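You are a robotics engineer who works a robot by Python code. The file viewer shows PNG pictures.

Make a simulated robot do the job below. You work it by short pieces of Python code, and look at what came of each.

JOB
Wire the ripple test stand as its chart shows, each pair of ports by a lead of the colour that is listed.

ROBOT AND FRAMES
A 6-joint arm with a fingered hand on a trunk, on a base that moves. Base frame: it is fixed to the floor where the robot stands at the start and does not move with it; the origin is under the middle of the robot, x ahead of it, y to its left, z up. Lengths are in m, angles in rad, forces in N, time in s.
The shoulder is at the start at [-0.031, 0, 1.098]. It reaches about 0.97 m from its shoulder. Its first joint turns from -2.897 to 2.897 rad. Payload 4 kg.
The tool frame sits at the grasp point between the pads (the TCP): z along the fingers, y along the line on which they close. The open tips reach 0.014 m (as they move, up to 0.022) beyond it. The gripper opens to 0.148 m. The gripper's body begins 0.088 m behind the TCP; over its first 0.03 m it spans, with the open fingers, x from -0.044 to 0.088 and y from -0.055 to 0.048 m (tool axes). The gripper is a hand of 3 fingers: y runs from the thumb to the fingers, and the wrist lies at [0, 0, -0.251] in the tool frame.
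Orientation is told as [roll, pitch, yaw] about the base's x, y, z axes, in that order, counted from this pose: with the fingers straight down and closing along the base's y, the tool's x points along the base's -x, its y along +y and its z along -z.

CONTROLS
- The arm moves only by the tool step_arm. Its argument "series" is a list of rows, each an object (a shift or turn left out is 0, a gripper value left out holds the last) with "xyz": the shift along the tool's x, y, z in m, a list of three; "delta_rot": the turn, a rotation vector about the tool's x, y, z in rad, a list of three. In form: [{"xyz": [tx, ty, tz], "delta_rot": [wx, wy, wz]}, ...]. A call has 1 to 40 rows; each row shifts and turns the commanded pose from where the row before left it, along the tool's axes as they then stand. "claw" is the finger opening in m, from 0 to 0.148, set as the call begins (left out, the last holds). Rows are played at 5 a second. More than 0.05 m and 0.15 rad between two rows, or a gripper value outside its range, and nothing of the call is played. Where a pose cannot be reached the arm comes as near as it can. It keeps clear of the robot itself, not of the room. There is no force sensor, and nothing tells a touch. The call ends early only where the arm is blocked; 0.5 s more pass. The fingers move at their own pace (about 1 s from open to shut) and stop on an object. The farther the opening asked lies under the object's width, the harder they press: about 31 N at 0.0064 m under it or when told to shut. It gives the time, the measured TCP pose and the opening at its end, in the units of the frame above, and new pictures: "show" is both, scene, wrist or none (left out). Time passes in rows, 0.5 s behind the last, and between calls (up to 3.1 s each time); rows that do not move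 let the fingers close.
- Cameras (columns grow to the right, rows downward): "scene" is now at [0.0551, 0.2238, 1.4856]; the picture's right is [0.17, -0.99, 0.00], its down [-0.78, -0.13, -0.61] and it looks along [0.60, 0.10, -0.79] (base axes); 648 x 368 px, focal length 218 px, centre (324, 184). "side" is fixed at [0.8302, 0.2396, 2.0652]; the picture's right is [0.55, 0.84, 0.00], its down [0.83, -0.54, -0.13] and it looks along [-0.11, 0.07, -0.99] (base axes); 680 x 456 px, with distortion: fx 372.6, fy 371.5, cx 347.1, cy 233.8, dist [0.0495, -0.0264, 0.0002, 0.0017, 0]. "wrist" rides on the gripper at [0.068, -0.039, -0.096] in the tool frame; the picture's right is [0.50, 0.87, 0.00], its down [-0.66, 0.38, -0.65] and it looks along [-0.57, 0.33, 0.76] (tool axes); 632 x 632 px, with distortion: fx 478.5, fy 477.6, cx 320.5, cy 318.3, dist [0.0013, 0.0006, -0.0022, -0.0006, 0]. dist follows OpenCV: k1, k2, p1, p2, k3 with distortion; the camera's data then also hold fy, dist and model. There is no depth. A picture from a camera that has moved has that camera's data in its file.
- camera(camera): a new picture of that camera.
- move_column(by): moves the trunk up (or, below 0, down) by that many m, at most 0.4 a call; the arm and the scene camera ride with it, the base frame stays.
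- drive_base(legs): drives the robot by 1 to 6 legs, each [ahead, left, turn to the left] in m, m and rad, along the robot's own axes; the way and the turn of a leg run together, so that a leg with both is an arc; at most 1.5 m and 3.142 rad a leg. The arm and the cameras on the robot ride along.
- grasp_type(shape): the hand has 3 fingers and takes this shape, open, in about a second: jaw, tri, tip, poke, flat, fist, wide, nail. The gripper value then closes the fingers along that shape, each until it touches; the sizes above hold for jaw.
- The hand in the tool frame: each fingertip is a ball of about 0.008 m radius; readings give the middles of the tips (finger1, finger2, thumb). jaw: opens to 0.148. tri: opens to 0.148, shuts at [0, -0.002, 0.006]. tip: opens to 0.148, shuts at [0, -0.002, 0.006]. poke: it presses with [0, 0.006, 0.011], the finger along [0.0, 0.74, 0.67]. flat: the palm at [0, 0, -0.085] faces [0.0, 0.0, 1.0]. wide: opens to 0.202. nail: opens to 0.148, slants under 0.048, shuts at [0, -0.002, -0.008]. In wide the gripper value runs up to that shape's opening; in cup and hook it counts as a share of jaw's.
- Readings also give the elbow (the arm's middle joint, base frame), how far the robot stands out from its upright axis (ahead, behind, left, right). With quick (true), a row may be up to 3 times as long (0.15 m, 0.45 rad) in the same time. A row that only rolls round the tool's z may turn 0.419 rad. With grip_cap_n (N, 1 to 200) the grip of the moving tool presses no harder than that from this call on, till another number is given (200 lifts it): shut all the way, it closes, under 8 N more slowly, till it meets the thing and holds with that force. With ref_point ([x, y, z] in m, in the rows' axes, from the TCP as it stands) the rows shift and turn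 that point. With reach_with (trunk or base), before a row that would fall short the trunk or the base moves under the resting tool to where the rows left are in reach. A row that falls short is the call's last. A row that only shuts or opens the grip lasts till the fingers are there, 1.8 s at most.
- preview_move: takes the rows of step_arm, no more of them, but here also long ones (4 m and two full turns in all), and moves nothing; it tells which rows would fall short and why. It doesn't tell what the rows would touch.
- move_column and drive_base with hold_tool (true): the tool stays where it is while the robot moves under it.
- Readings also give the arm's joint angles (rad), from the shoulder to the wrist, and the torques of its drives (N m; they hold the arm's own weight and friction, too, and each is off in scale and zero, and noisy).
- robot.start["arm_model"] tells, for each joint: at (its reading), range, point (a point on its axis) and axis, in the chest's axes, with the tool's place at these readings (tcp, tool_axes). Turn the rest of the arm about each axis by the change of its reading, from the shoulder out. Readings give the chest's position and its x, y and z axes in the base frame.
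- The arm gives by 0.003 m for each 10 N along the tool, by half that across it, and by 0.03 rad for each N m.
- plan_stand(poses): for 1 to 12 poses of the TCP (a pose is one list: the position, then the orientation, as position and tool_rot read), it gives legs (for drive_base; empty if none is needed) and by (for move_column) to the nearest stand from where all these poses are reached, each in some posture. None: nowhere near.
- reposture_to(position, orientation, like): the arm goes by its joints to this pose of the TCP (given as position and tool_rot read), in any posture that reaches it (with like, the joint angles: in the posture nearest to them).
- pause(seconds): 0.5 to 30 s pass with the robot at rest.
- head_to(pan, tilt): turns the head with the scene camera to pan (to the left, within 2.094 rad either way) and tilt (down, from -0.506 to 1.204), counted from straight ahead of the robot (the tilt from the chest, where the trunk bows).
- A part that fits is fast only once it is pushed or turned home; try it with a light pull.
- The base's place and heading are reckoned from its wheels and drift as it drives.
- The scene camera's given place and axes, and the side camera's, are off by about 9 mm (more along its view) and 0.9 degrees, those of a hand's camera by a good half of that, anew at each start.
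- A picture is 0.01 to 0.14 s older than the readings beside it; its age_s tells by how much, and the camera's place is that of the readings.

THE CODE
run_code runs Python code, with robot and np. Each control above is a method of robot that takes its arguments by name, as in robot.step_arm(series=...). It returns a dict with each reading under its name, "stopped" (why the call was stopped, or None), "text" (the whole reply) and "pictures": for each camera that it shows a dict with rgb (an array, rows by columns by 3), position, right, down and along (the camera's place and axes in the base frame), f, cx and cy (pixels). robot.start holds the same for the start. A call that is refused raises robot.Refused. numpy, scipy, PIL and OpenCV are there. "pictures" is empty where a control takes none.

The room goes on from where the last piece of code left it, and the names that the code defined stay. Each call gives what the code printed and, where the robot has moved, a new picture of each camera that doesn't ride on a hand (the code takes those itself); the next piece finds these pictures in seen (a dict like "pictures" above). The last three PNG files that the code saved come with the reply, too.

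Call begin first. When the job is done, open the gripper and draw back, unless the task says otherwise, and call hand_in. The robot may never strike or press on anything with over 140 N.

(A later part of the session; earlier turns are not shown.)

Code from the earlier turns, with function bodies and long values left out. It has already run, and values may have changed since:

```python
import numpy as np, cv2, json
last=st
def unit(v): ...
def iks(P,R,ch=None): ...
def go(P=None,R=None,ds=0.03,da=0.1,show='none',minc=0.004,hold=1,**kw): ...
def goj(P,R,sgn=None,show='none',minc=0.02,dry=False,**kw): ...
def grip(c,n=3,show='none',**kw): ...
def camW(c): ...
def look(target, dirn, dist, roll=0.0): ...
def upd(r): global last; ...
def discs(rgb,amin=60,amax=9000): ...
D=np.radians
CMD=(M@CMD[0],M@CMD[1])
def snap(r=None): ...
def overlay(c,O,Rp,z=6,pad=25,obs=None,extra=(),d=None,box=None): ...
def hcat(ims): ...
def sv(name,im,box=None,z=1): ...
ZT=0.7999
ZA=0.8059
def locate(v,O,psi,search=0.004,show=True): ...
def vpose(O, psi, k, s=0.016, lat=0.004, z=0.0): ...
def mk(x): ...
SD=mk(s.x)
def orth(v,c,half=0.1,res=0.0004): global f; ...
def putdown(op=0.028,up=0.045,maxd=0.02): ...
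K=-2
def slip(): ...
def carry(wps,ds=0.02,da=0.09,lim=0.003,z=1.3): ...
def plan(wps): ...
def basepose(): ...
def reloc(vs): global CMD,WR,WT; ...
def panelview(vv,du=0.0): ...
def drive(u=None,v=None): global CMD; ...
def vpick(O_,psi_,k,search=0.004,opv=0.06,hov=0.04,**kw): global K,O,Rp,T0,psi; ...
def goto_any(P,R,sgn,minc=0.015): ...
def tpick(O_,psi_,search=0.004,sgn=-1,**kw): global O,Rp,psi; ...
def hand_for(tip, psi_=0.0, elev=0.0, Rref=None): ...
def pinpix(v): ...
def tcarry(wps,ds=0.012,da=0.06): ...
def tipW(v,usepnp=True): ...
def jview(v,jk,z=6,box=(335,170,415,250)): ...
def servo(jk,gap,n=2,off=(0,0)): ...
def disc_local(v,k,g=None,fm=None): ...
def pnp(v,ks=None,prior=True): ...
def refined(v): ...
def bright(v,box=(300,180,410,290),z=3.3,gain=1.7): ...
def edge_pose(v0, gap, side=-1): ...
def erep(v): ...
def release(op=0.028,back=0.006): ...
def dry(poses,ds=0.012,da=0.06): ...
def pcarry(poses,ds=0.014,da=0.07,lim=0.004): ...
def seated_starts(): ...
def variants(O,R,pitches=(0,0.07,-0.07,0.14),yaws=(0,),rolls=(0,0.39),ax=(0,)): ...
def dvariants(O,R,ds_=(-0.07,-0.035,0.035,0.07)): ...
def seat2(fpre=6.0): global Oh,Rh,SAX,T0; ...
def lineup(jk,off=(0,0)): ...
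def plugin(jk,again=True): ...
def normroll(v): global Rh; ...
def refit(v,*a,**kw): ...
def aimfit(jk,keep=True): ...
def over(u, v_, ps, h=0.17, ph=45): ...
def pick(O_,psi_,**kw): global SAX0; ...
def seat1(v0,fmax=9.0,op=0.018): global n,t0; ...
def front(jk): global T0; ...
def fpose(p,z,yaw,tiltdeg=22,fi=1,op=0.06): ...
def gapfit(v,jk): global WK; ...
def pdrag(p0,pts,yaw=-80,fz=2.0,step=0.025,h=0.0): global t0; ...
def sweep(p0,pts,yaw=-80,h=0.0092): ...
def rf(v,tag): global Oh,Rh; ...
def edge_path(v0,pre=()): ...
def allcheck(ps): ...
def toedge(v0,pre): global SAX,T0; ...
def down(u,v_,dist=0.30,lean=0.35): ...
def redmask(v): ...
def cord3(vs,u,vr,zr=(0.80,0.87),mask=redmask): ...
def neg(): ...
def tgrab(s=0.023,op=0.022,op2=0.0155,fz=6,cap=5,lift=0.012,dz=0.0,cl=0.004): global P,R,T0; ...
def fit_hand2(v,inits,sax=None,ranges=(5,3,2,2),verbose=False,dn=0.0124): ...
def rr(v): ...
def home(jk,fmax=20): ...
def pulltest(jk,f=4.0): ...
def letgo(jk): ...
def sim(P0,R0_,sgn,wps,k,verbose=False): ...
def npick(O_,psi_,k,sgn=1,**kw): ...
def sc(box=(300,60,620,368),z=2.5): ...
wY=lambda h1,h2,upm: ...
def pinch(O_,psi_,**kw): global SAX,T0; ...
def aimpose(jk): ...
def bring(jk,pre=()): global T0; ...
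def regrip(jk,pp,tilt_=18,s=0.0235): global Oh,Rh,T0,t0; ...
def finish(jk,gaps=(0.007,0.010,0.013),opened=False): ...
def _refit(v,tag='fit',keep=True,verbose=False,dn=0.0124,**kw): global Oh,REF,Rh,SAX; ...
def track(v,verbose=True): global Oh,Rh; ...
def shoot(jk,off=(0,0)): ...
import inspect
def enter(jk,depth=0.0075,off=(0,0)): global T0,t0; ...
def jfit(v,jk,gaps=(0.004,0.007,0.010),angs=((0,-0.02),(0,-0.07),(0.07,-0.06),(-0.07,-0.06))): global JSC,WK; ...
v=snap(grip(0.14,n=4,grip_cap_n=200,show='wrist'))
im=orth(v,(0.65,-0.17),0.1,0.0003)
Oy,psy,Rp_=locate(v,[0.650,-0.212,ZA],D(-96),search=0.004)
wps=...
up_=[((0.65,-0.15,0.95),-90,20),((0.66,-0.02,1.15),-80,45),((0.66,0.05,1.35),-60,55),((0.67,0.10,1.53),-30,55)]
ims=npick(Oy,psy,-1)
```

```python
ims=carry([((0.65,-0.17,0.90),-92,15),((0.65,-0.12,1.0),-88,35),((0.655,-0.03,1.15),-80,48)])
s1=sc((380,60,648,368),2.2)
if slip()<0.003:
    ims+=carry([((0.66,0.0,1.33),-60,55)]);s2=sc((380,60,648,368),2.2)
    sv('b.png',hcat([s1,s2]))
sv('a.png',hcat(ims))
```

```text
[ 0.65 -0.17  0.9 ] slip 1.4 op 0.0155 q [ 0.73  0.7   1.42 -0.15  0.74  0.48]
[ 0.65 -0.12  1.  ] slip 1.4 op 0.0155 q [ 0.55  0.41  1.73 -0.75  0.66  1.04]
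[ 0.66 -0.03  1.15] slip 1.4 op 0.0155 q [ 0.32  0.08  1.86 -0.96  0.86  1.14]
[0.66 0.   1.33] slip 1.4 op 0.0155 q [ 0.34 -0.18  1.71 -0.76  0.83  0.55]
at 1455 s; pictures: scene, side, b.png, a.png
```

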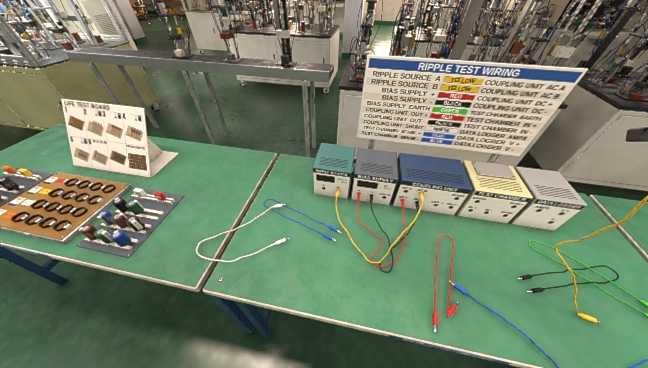

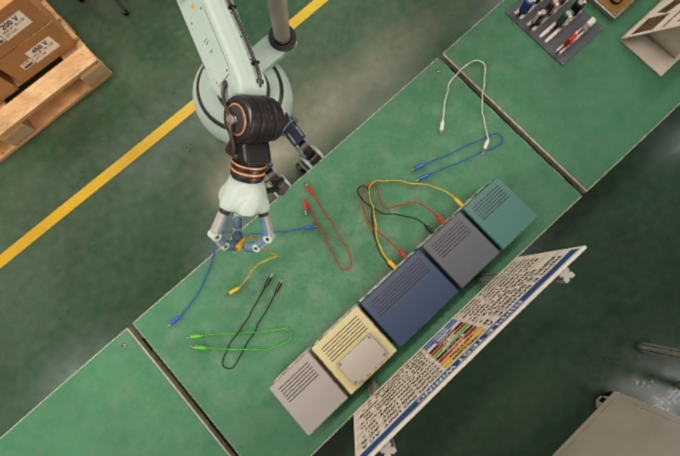

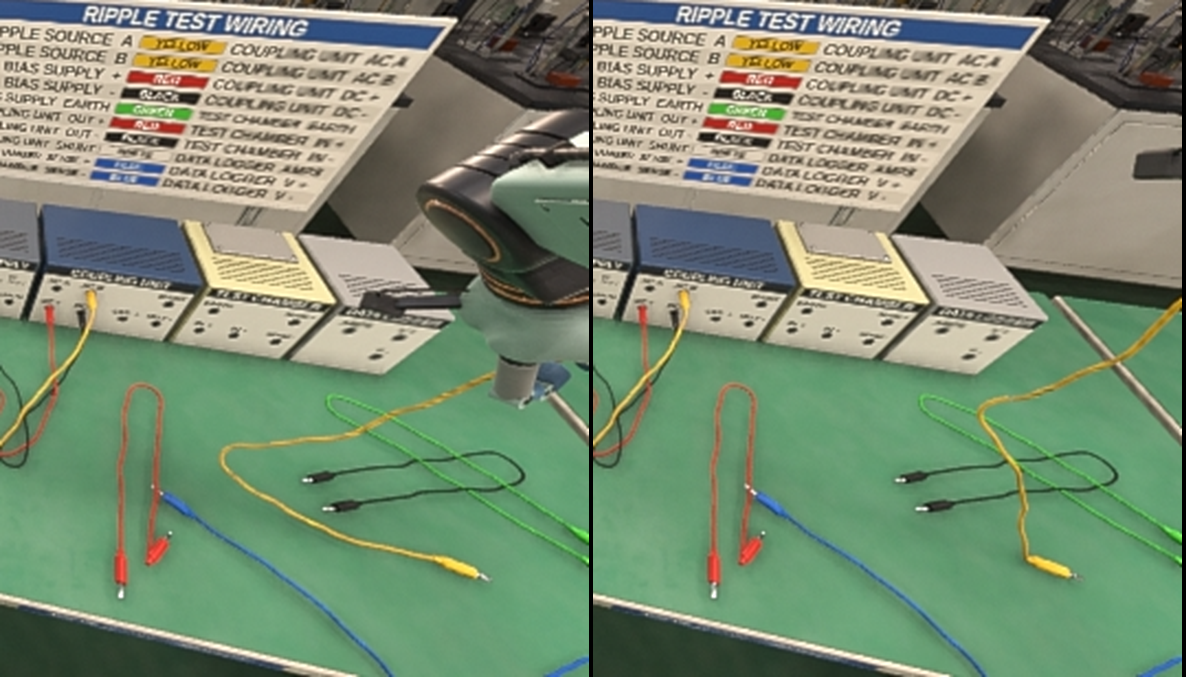

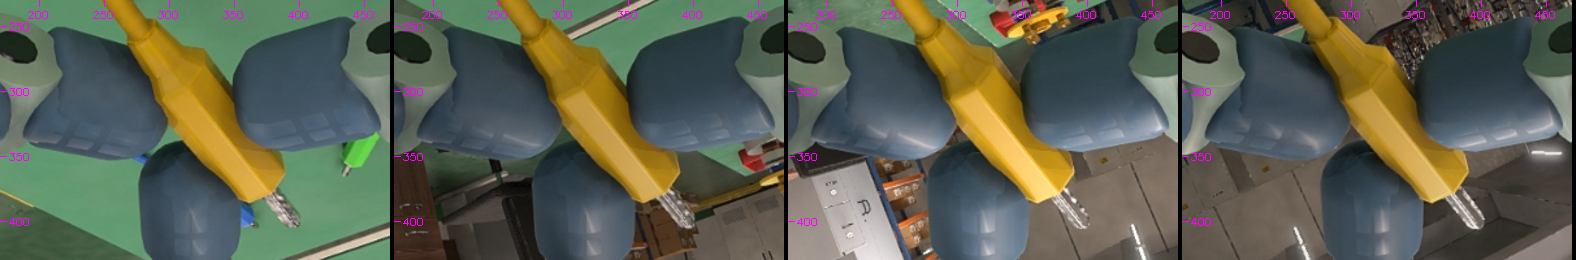

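```python
ims=carry([((0.66,-0.06,1.44),-50,55),((0.665,-0.05,1.535),-35,55)],ds=0.015)
s1=sc((380,60,648,368),2.2)
assert slip()<0.003
ims+=carry([((0.665,0.10,1.535),-15,55),((0.66,0.26,1.535),10,55)],ds=0.014)
upd(robot.pause(seconds=2))
s2=sc((300,60,648,368),2.2)
sv('b.png',hcat([s1,s2]));sv('a.png',hcat(ims))
```

```text
[ 0.66 -0.06  1.44] slip 1.4 op 0.0156 q [ 0.64 -0.1   1.32 -0.19  0.88 -0.18]
[ 0.66 -0.05  1.54] slip 1.4 op 0.0156 q [ 0.81  0.04  0.85  0.24  1.19 -0.63]
[0.66 0.1  1.54] slip 1.4 op 0.0156 q [ 0.64 -0.2   1.11  0.38  1.18 -0.82]
[0.66 0.26 1.54] slip 1.4 op 0.0155 q [ 0.34 -0.3   1.19  0.47  1.22 -0.96]
at 1467 s; pictures: scene, side, b.png, a.png
```

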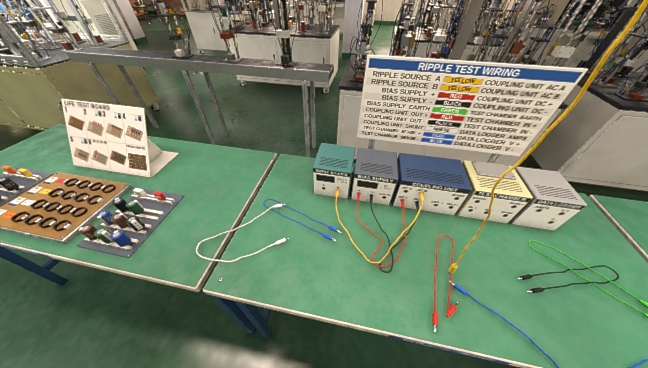

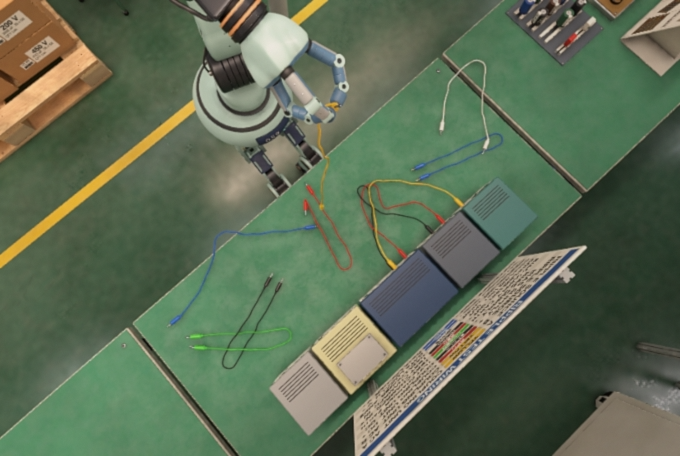

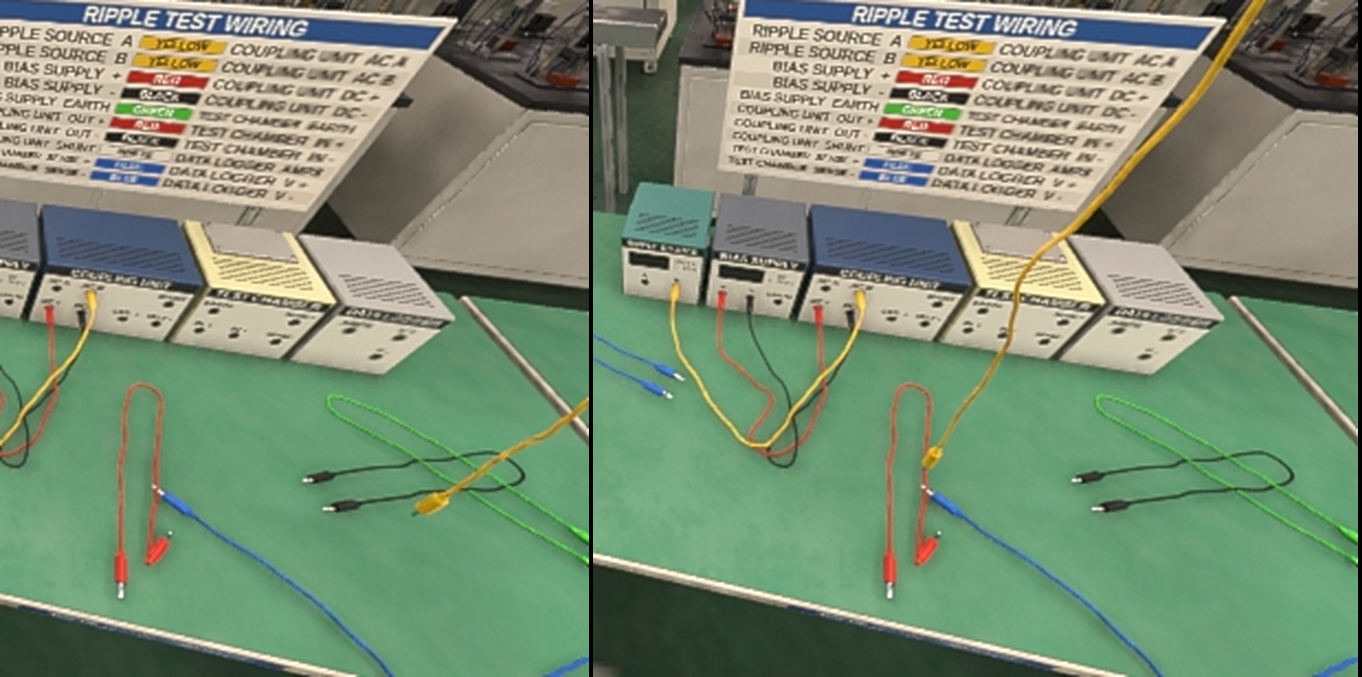

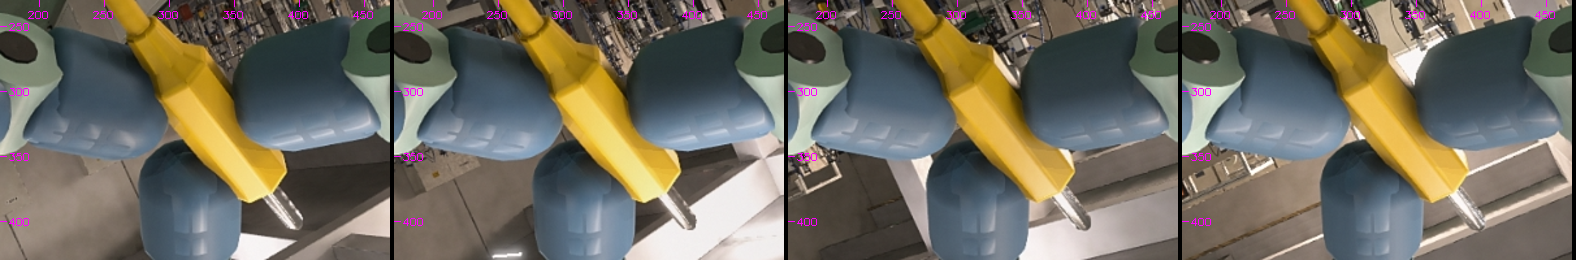

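```python
def rayW(c,px):
    if 'dist' in c and c.get('dist') is not None and len(np.atleast_1d(c['dist']))>0:
        Km=np.array([[c['f'],0,c['cx']],[0,c.get('fy',c['f']),c['cy']],[0,0,1.]]);x,y=cv2.undistortPoints(np.array([[px]],float),Km,np.array(c['dist'],float))[0,0]
    else: x,y=(px[0]-c['cx'])/c['f'],(px[1]-c['cy'])/c['f']
    return np.array(c['position']),unit(np.array(c['right'])*x+np.array(c['down'])*y+np.array(c['along']))
def tri2(pscene,pside):
    cs=camW(robot.camera(camera='scene')['pictures']['scene']);A=np.zeros((3,3));b=np.zeros(3)
    for o,d in (rayW(cs,pscene),rayW(SD,pside)):
        M=np.eye(3)-np.outer(d,d);A+=M;b+=M@o
    return np.linalg.solve(A,b)
import cv2
print('hang',tri2((454,268),(321,207)),'ref blue plug',tri2((461,289),(310,228)))
drive(v=0.52)
HEAD=np.array([0.29,basepose()[1]+0.23,1.50])
print(slip(),CMD[0])
dn_=[((0.615,0.49,1.50),15,55),((0.60,0.51,1.43),20,55),((0.58,0.62,1.29),25,52),((0.57,0.73,1.16),25,48),((0.63,0.745,1.06),-10,38),((0.655,0.66,0.96),-55,25),((0.635,0.545,0.835),-80,0)]
print(sim(CMD[0],CMD[1],1,dn_,K))
```

```text
hang [0.6182 0.2076 0.8961] ref blue plug [0.6211 0.1382 0.7701]
base [0.229 0.523 0.016]
0.0014000000000000002 [0.6575 0.5075 1.5359]
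{'m': 0.16, 'sing': 0.31, 'head': 0.17, 'dq': 0.32, 'cl': 0.229}
at 1475 s; pictures: scene, side
```

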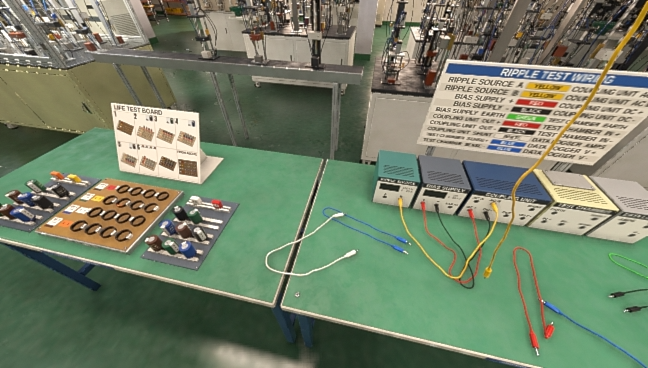

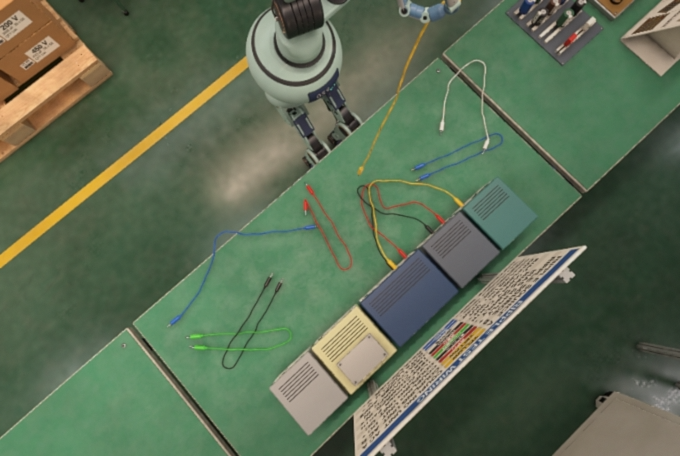

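```python
dn_=[((0.605,0.47,1.50),12,55),((0.60,0.47,1.46),12,55),((0.60,0.53,1.40),18,55),((0.595,0.64,1.28),22,52),((0.595,0.74,1.17),22,48),((0.645,0.74,1.07),-15,38),((0.655,0.65,0.96),-55,25),((0.635,0.545,0.835),-80,0)]
print(sim(CMD[0],CMD[1],1,dn_,K))
ims=carry(dn_[:3],ds=0.012);s1=sc((250,120,600,368),2)
ims+=carry(dn_[3:5],ds=0.016);s2=sc((250,120,600,368),2)
sv('b.png',hcat([s1,s2]))
```

```text
{'m': 0.25, 'sing': 0.36, 'head': 0.17, 'dq': 0.26, 'cl': 0.229}
[0.6  0.47 1.5 ] slip 1.4 op 0.0155 q [ 0.69 -0.43  1.44  0.78  1.31 -1.29]
[0.6  0.47 1.46] slip 1.4 op 0.0155 q [ 0.69 -0.49  1.62  0.81  1.23 -1.38]
[0.6  0.53 1.4 ] slip 1.4 op 0.0155 q [ 0.4  -0.58  1.85  0.73  1.   -1.37]
[0.6  0.64 1.28] slip 1.4 op 0.0155 q [-0.25 -0.61  2.19  0.14  0.52 -0.75]
[0.6  0.74 1.17] slip 1.4 op 0.0155 q [-0.66 -0.37  2.32 -0.88  0.36  0.44]
at 1489 s; pictures: scene, side, b.png
```

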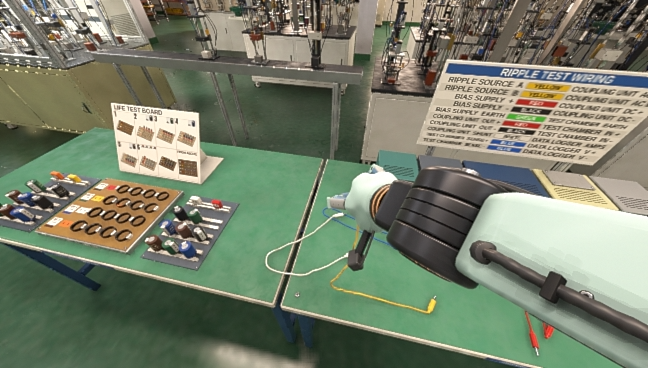

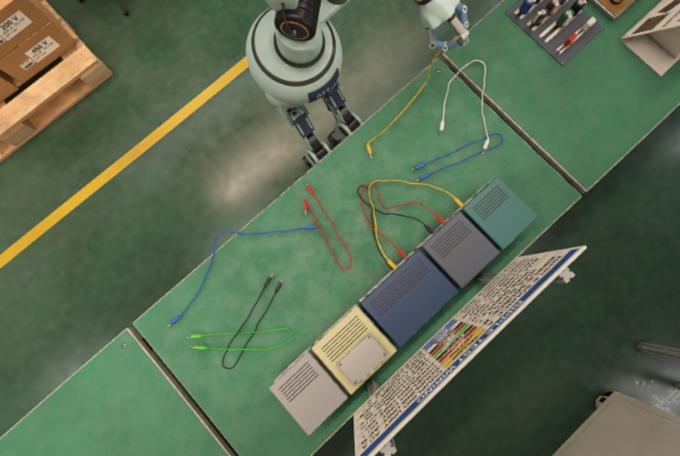

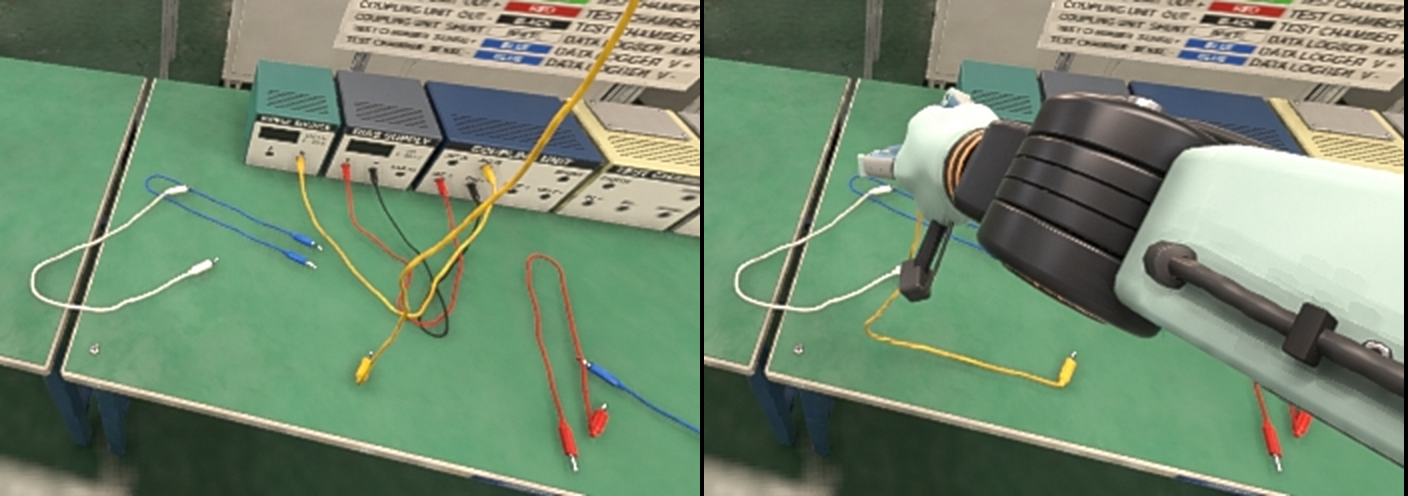

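```python
ims=carry([((0.635,0.73,1.07),-20,38),((0.645,0.64,0.96),-60,25)],ds=0.014);s1=sc((250,120,600,368),2)
ims+=carry([((0.635,0.56,0.88),-80,10),((0.635,0.535,0.825),-85,0)],ds=0.012)
v=putdown()
s2=sc((250,120,600,368),2)
go(CMD[0]+[0,0,0.1])
sv('b.png',hcat([s1,s2]));sv('a.png',v)
```

```text
[0.64 0.73 1.07] slip 1.4 op 0.0155 q [-0.77  0.06  2.1  -1.04  0.84  1.3 ]
[0.64 0.64 0.96] slip 1.4 op 0.0155 q [-0.49  0.29  2.   -0.71  0.84  1.54]
[0.64 0.56 0.88] slip 1.4 op 0.0155 q [-0.18  0.38  2.06 -0.38  0.58  1.38]
[0.64 0.54 0.82] slip 1.4 op 0.0155 q [-0.01  0.5   2.05 -0.01  0.44  1.  ]
at 1509 s; pictures: scene, side, b.png, a.png
```

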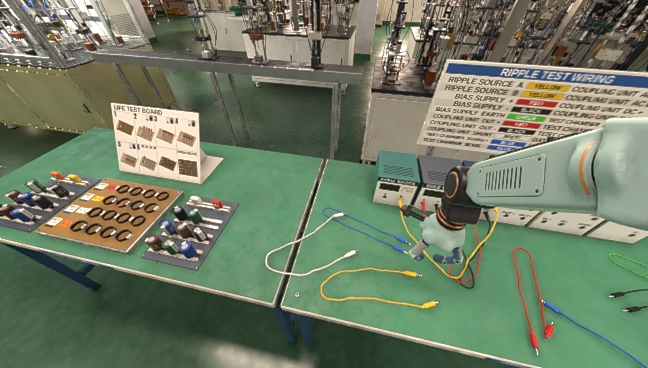

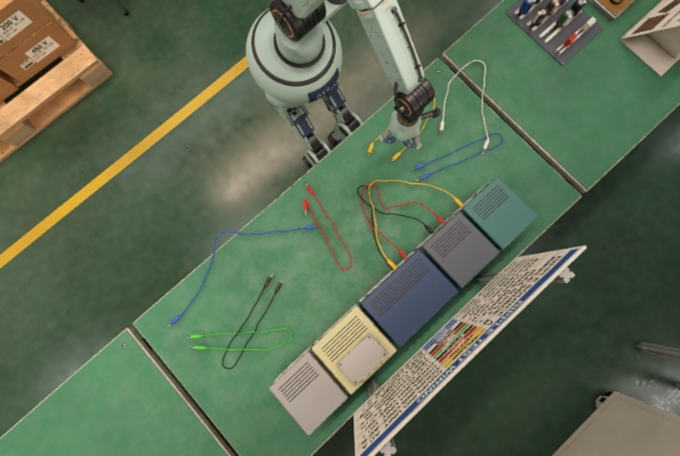

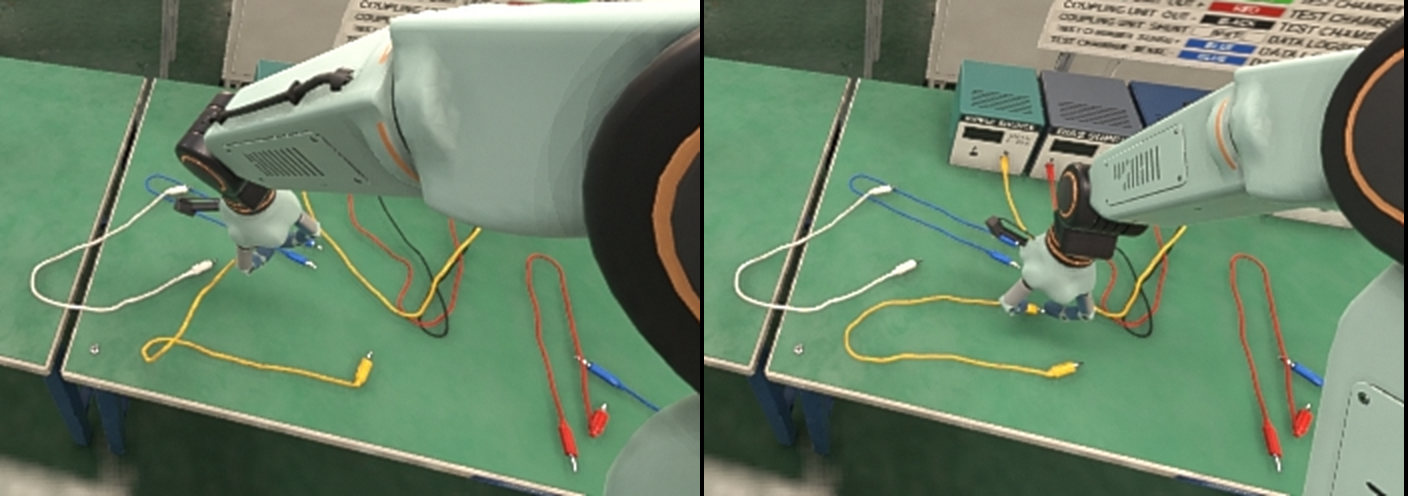

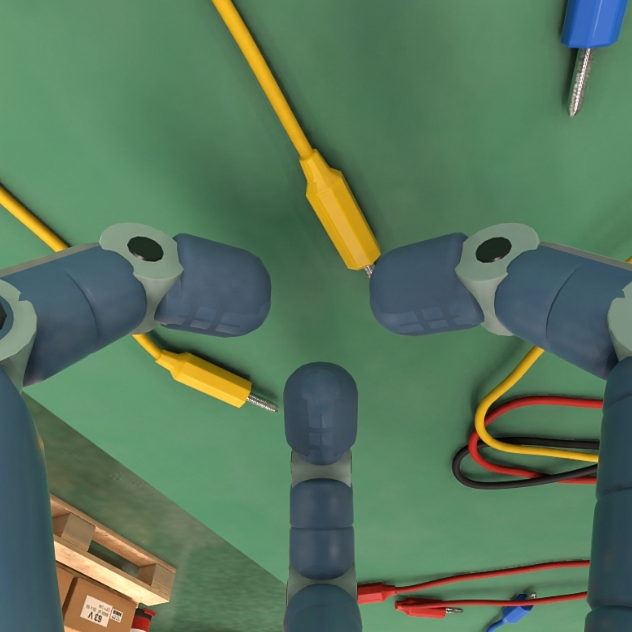

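```python
grip(0.14,n=2,grip_cap_n=200)
P,R=look([0.70,0.52,ZT],[0.35,0,-1],0.36,0);goj(P,R)
drive(0.21,0.11)
HEAD=np.array([basepose()[0]+0.06,basepose()[1]+0.23,1.50])
vs=[panelview(0.16),panelview(-0.04)]
reloc(vs)
v=down(0.60,0.18,0.30)
im=orth(v,(0.60,0.18),0.14,0.0003)
sv('a.png',hcat([vs[0]['rgb'],im]))
```

```text
base [ 0.207  0.105 -0.001]
Traceback (most recent call last):
  File "code189", line 6, in <module>
    reloc(vs)
    ~~~~~^^^^
  File "code65", line 20, in reloc
    ms=[match(v,0.024) for v in vs]
        ~~~~~^^^^^^^^^
  File "code17", line 7, in match
    if 'd' not in v: v['d']=discs(v['rgb'])
                            ~~~~~^^^^^^^^^^
  File "code14", line 11, in discs
    if abs(a/(np.pi*w*h/4)-1)>0.04 or min(w,h)/max(w,h)<0.35: continue
           ~^^~~~~~~~~~~~~
ZeroDivisionError: float division by zero
at 1526 s; pictures: scene, side
```

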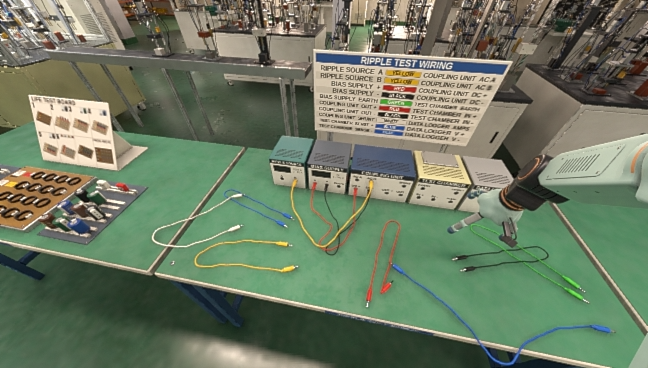

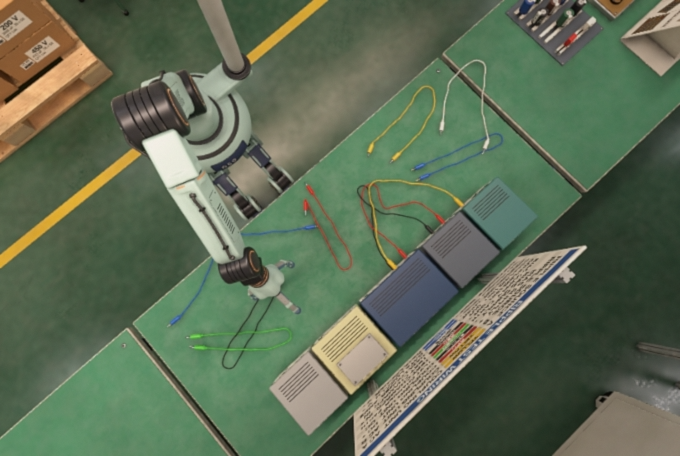

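```python
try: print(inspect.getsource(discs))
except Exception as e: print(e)
import linecache
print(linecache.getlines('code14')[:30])
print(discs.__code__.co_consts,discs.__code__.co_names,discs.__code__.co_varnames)
sv('a.png',hcat([x['rgb'] for x in vs]))
```

```text
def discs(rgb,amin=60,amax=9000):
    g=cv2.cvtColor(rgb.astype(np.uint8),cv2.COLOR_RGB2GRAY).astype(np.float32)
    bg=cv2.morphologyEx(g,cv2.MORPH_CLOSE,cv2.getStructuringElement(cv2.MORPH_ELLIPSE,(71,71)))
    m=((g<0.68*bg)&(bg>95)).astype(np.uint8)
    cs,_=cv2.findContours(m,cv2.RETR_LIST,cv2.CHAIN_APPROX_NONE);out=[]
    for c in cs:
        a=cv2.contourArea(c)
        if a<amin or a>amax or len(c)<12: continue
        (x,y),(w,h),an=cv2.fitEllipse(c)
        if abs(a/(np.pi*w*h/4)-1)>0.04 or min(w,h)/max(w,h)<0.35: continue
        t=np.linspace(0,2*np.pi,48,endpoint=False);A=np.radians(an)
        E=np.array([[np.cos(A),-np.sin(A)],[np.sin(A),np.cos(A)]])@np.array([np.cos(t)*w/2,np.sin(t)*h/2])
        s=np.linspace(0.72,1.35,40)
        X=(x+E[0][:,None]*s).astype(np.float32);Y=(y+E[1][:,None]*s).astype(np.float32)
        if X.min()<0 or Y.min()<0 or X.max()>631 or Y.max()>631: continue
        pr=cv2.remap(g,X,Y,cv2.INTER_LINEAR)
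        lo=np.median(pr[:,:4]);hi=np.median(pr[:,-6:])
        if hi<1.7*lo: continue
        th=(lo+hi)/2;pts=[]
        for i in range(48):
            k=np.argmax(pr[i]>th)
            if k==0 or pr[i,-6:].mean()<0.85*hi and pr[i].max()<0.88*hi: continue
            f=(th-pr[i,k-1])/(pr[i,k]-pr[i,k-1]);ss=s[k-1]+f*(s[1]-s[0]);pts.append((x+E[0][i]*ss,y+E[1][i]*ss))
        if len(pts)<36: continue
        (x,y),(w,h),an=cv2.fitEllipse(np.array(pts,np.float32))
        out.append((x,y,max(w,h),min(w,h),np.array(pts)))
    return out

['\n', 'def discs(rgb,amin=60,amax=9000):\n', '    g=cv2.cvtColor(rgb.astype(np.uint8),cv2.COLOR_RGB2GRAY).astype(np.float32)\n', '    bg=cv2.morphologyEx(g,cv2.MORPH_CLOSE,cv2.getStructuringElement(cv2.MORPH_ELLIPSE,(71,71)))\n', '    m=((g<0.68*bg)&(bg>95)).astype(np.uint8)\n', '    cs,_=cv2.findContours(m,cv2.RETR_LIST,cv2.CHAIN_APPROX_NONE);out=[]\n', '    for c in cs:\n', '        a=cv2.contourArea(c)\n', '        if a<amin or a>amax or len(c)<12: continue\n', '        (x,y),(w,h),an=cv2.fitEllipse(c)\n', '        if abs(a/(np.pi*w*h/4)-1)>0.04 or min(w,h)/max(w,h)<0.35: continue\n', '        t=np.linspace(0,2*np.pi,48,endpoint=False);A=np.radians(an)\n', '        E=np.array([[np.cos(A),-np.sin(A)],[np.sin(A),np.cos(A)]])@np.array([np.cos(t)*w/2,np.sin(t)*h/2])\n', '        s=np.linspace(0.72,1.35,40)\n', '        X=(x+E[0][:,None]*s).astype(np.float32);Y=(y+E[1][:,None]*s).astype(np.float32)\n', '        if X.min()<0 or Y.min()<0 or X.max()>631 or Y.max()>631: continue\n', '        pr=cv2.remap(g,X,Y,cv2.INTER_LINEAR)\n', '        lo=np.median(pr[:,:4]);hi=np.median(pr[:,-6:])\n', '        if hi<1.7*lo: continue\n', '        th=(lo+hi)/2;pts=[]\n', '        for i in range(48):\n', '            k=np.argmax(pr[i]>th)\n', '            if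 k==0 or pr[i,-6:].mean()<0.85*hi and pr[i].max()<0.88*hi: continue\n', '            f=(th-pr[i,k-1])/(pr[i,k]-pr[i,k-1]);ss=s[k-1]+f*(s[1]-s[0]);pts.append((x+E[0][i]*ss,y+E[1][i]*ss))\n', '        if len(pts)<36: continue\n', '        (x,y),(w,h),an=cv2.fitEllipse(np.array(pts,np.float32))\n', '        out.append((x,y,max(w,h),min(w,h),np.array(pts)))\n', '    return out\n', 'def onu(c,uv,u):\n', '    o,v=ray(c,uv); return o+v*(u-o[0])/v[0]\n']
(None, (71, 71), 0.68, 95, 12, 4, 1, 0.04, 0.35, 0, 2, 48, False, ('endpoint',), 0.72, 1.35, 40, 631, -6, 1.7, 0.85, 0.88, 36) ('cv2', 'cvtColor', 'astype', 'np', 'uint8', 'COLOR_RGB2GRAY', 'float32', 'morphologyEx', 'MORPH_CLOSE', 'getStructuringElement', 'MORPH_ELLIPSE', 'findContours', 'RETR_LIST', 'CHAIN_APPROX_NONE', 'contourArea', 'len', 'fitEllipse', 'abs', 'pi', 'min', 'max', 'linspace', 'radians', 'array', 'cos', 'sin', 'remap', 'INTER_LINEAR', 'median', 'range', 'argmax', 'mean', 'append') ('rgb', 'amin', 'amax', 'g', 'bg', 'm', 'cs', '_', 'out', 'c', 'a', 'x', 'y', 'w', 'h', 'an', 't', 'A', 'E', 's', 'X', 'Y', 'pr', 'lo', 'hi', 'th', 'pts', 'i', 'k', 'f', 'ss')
at 1526 s; pictures: a.png
```

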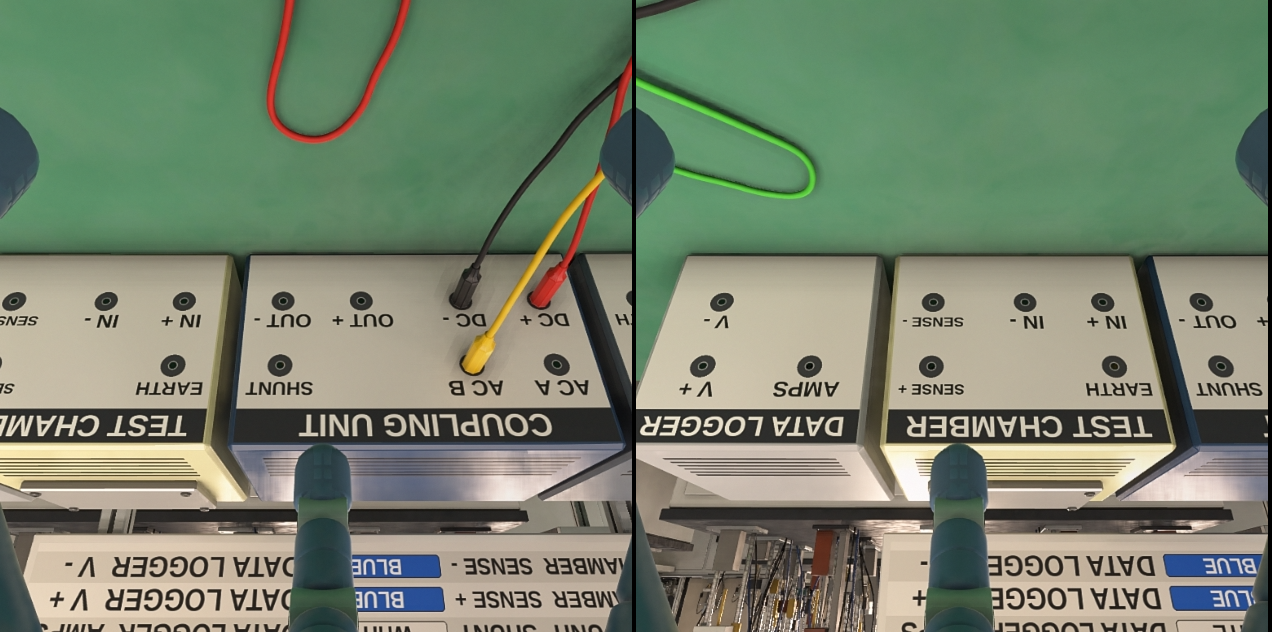

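```python
src=inspect.getsource(discs).replace("if abs(a/(np.pi*w*h/4)-1)","if not (w*h>1) or abs(a/(np.pi*w*h/4)-1)")
exec(src,globals())
reloc(vs)
v=down(0.60,0.18,0.30)
im=orth(v,(0.60,0.18),0.14,0.0003)
sv('a.png',hcat([v['rgb'],im]))
```

```text
reloc [['OUT+', 'OUT-', 'IN+', 'IN-', 'ACA', 'SH', 'CE'], ['OUT-', 'IN+', 'IN-', 'S-', 'V-', 'SH', 'CE', 'S+', 'AMPS', 'V+']] [-1.2 -8.8  0.2 -5.9] rms 0.19 base [ 0.205  0.1   -0.007]
at 1529 s; pictures: scene, side, a.png
```

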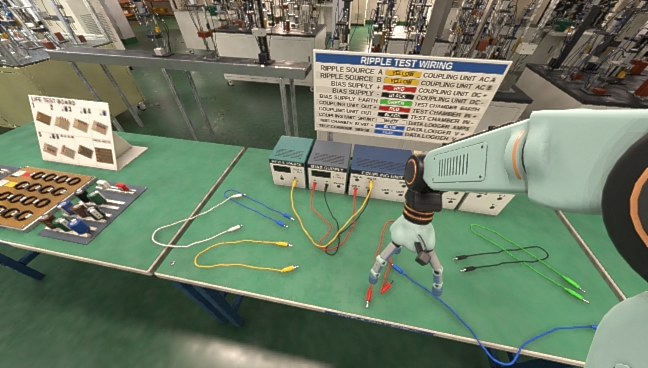

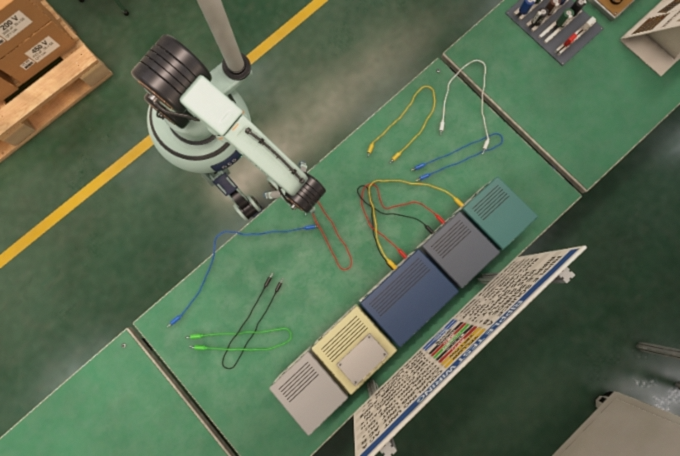

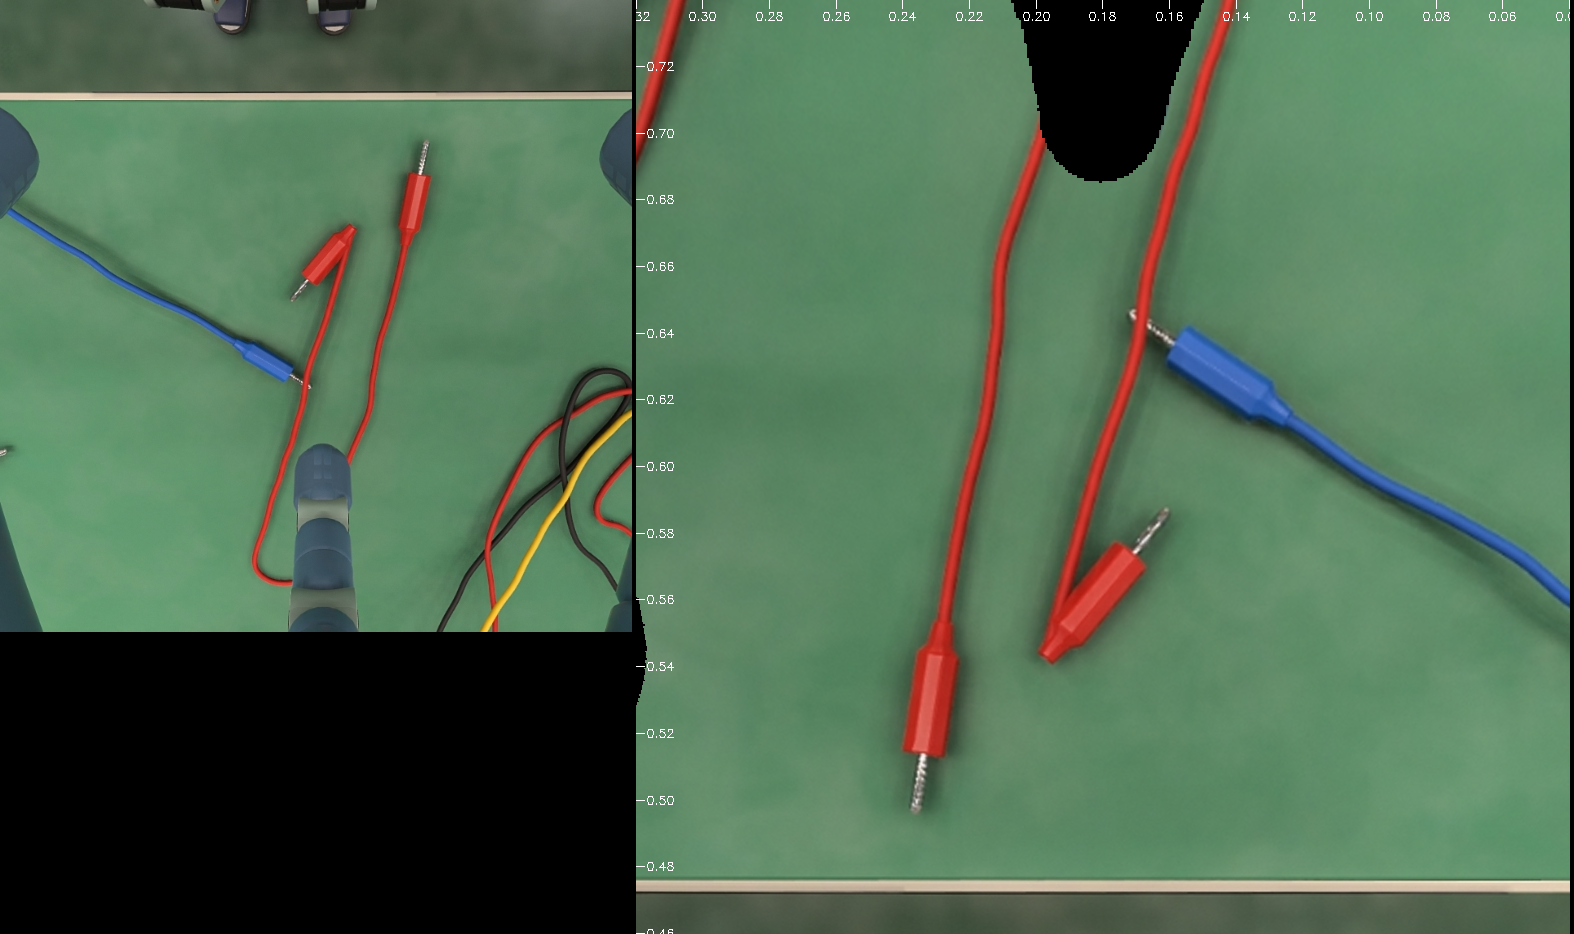

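```python
Or,psr,Rp_=locate(v,[0.513,0.2335,ZA],D(174),search=0.003)
psr=psr-2*np.pi if psr>0 else psr
up_=[((0.545,0.225,0.87),-180,5),((0.60,0.21,0.97),-130,10),((0.66,0.19,1.08),-80,35),((0.68,0.17,1.22),-45,50),((0.67,0.17,1.40),-20,55),((0.66,0.17,1.535),-10,55),((0.655,0.0,1.535),-20,55),((0.645,-0.235,1.51),-30,55)]
dn_=[((0.645,-0.235,1.46),-30,55),((0.645,-0.16,1.40),-20,55),((0.645,-0.02,1.27),0,52),((0.66,0.10,1.12),20,45),((0.72,0.17,0.96),20,25),((0.79,0.19,0.87),5,8),((0.805,0.19,0.825),0,0)]
for k in (-1,0,1,2):
    P0,R0_=vpose(Or,psr,k,z=0.02)
    print(k,sim(P0,R0_,1,up_+dn_,k))
```

```text
plug [0.5138 0.2339 0.806 ] psi 171.6 roll -6.0 n 64 cost 9
-1 {'m': -5.28, 'sing': 0.3, 'head': 0.18, 'dq': 0.27, 'cl': 0.067}
0 {'m': -0.04, 'sing': 0.3, 'head': 0.18, 'dq': 0.27, 'cl': 0.067}
1 {'m': -1.09, 'sing': 0.3, 'head': 0.18, 'dq': 0.27, 'cl': 0.067}
2 {'m': -2.13, 'sing': 0.3, 'head': 0.18, 'dq': 0.27, 'cl': 0.019}
at 1529 s; pictures: none, as the robot has not moved
```

```python
P0,R0_=vpose(Or,psr,0,z=0.02)
print(iks(P0,R0_))
print(sim(P0,R0_,1,up_+dn_,0,verbose=True))
print([j['range'] for j in robot.start['arm_model']['joints']] if 'joints' in robot.start['arm_model'] else robot.start['arm_model'])
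```

```text
[array([-0.3433,  0.4393,  2.2592,  2.9659, -0.3016, -0.9267]), array([-0.3436,  0.4393,  2.2594, -0.1763,  0.3015,  2.2157])]
(0.545, 0.225, 0.87) [-0.31  0.36  2.14 -0.04  0.57  1.91] 0.31 0.23
(0.6, 0.21, 0.97) [-0.32  0.29  1.87 -0.17  0.99  1.12] 0.31 0.22
(0.66, 0.19, 1.08) [-0.5   0.3   1.64 -0.67  1.34  0.57] 0.31 0.2
(0.68, 0.17, 1.22) [-0.57 -0.01  1.8  -1.03  1.2   0.15] 0.31 0.19
(0.67, 0.17, 1.4) [-0.54 -0.26  1.61 -0.87  1.08 -0.53] 0.31 0.18
(0.66, 0.17, 1.535) [-0.5  -0.19  1.1  -0.6   1.27 -1.02] 0.31 0.18
(0.655, 0.0, 1.535) [ 0.16 -0.23  1.13 -0.15  1.14 -1.38] 0.31 0.18
(0.645, -0.235, 1.51) [ 0.85  0.01  0.98  0.38  1.11 -1.84] 0.31 0.18
(0.645, -0.235, 1.46) [ 0.83 -0.07  1.24  0.4   0.94 -1.9 ] 0.31 0.18
(0.645, -0.16, 1.4) [ 0.74 -0.23  1.59  0.55  0.8  -2.13] 0.31 0.18
(0.645, -0.02, 1.27) [ 0.5  -0.36  2.04  0.82  0.63 -2.55] 0.31 0.18
(0.66, 0.1, 1.12) [ 0.21 -0.18  2.24  1.11  0.47 -3.04] -0.04 0.18
(0.72, 0.17, 0.96) [-0.08  0.28  1.99  0.35  0.32 -2.17] -0.04 0.18
(0.79, 0.19, 0.87) [-0.15  0.69  1.46 -0.05  0.7  -1.48] -0.04 0.18
(0.805, 0.19, 0.825) [-0.15  0.88  1.2  -0.03  0.91 -1.42] -0.04 0.18
{'m': -0.04, 'sing': 0.3, 'head': 0.18, 'dq': 0.27, 'cl': 0.067}
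{'at': [-0.25726, -0.14032, 0.0, 1.95459, -0.04241, 1.17775, -1.30027], 'range': [[-2.86234, 2.86234], [-1.46608, 2.05949], [0.0, 0.0], [0.03491, 2.56563], [-2.86234, 2.86234], [-2.00713, 2.00713], [-3.00197, 3.00197]], 'point': [[0.03, 0.0, -0.1675], [0.03, 0.0, 0.0], [0.0148, -0.004, 0.1112], [0.0158, -0.0037, 0.376], [0.1284, 0.0259, 0.3863], [0.349, 0.0839, 0.3297], [0.3598, 0.0839, 0.2605]], 'axis': [[0.0, 0.0, -1.0], [-0.2545, 0.9671, 0.0], [0.0, 0.0, 0.0], [-0.2545, 0.9671, 0.0], [0.9386, 0.247, -0.241], [-0.2642, 0.9636, -0.0412], [0.1544, 0.0001, -0.988]], 'slides': [False, False, False, False, False, False, False], 'tcp': [0.3877, 0.084, 0.082], 'tool_axes': [[-0.988, -0.0001, -0.1544], [-0.0001, 1.0, 0.0], [0.1544, 0.0001, -0.988]]}
at 1529 s; pictures: none, as the robot has not moved
```

```python
dn_=[((0.645,-0.235,1.46),-30,55),((0.645,-0.16,1.40),-25,55),((0.645,-0.02,1.27),-15,52),((0.665,0.10,1.12),-5,42),((0.72,0.17,0.96),0,22),((0.79,0.19,0.87),0,8),((0.805,0.19,0.825),0,0)]
r_=sim(P0,R0_,1,up_+dn_,0);print(r_);assert r_['m']>0.1
ims=npick(Or,psr,0)
sv('a.png',hcat(ims));print(rr(snap()),last['opening'])
```

```text
{'m': 0.31, 'sing': 0.24, 'head': 0.18, 'dq': 0.18, 'cl': 0.067}
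plug [0.5137 0.2332 0.8058] psi -188.5 roll -3.0 n 55 cost 8
down op 0.0252 err [ 1.5  1.1 -0.4] tq [-0.77, -13.73, 1.15, -2.13, -0.13, -0.01, -0.05] [[-33.5, 12.6, 1.4], [1.7, 13.6, 1.9], [-15.7, -16.9, 1.6]]
shut op 0.018 err [ 1.7  1.6 -1.2] tq [-0.86, -14.71, 0.87, -1.94, -0.02, 0.12, -0.16] [[-29.2, 10.3, 2.1], [-3.5, 9.4, 3.1], [-16.1, -13.2, 2.4]]
up op 0.0176 err [ 1.1  2.  17.7] tq [-0.85, -15.35, 0.75, -3.12, 0.1, 0.03, -0.15] [[-29.9, 7.9, 21.0], [-2.8, 9.1, 22.1], [-15.7, -15.1, 21.4]]
[15.4 14.9 17. ] 0.0176
at 1549 s; pictures: scene, side, a.png
```

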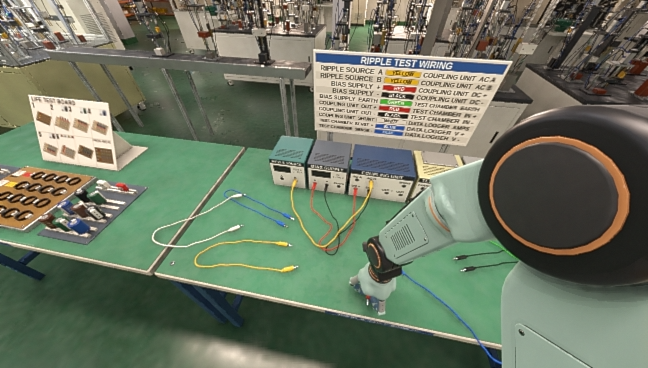

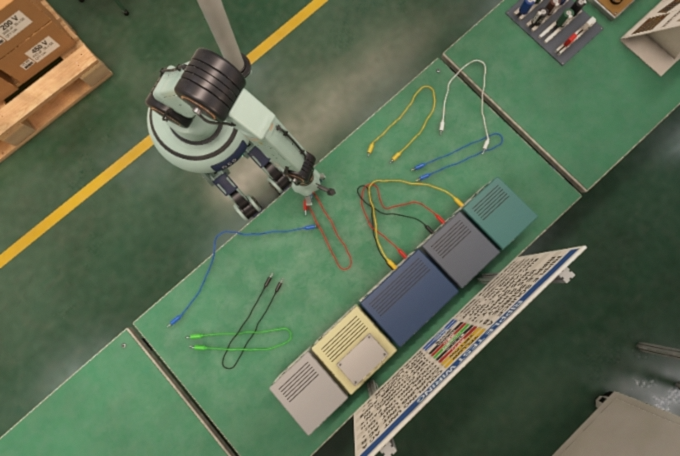

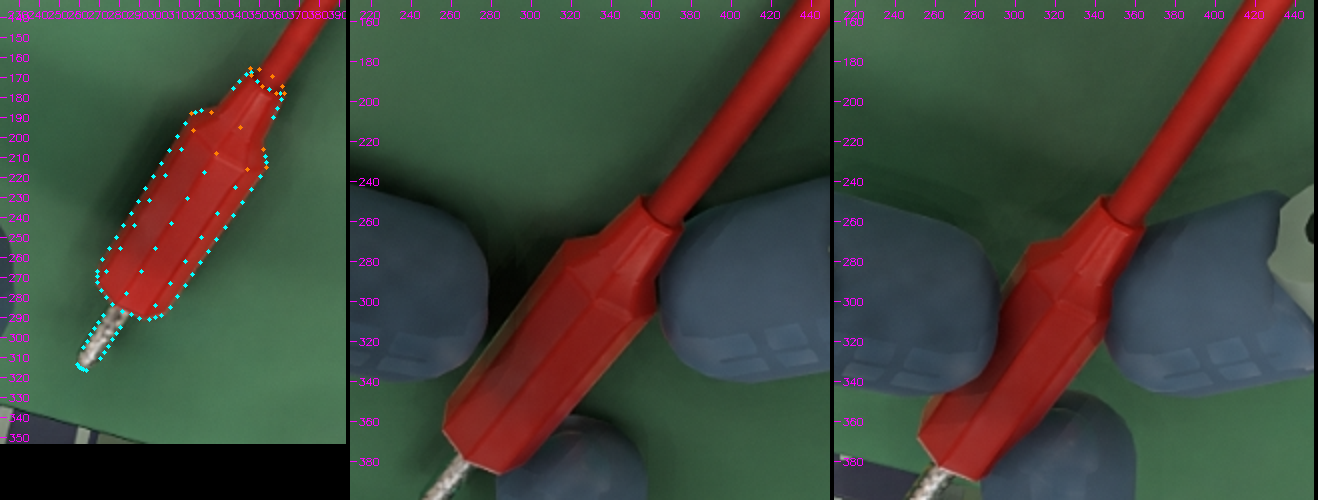

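```python
ims=carry(up_[:4],ds=0.016,da=0.07)
s1=sc((280,120,648,368),2)
if slip()<0.003:
    ims+=carry(up_[4:6],ds=0.016,da=0.07)
s2=sc((280,120,648,368),2)
sv('b.png',hcat([s1,s2]));sv('a.png',hcat(ims))
```

```text
[0.55 0.22 0.87] slip 0.9 op 0.0176 q [-0.31  0.36  2.14 -0.04  0.58  1.92]
[0.6  0.21 0.97] slip 0.9 op 0.0176 q [-0.32  0.29  1.87 -0.17  0.99  1.11]
[0.66 0.19 1.08] slip 1.2 op 0.0176 q [-0.5   0.3   1.65 -0.67  1.34  0.57]
[0.68 0.17 1.22] slip 1.2 op 0.0176 q [-0.57 -0.    1.79 -1.03  1.21  0.15]
[0.67 0.17 1.4 ] slip 1.2 op 0.0176 q [-0.55 -0.26  1.6  -0.87  1.09 -0.53]
[0.66 0.17 1.54] slip 1.2 op 0.0176 q [-0.5  -0.18  1.09 -0.61  1.28 -1.02]
at 1565 s; pictures: scene, side, b.png, a.png
```

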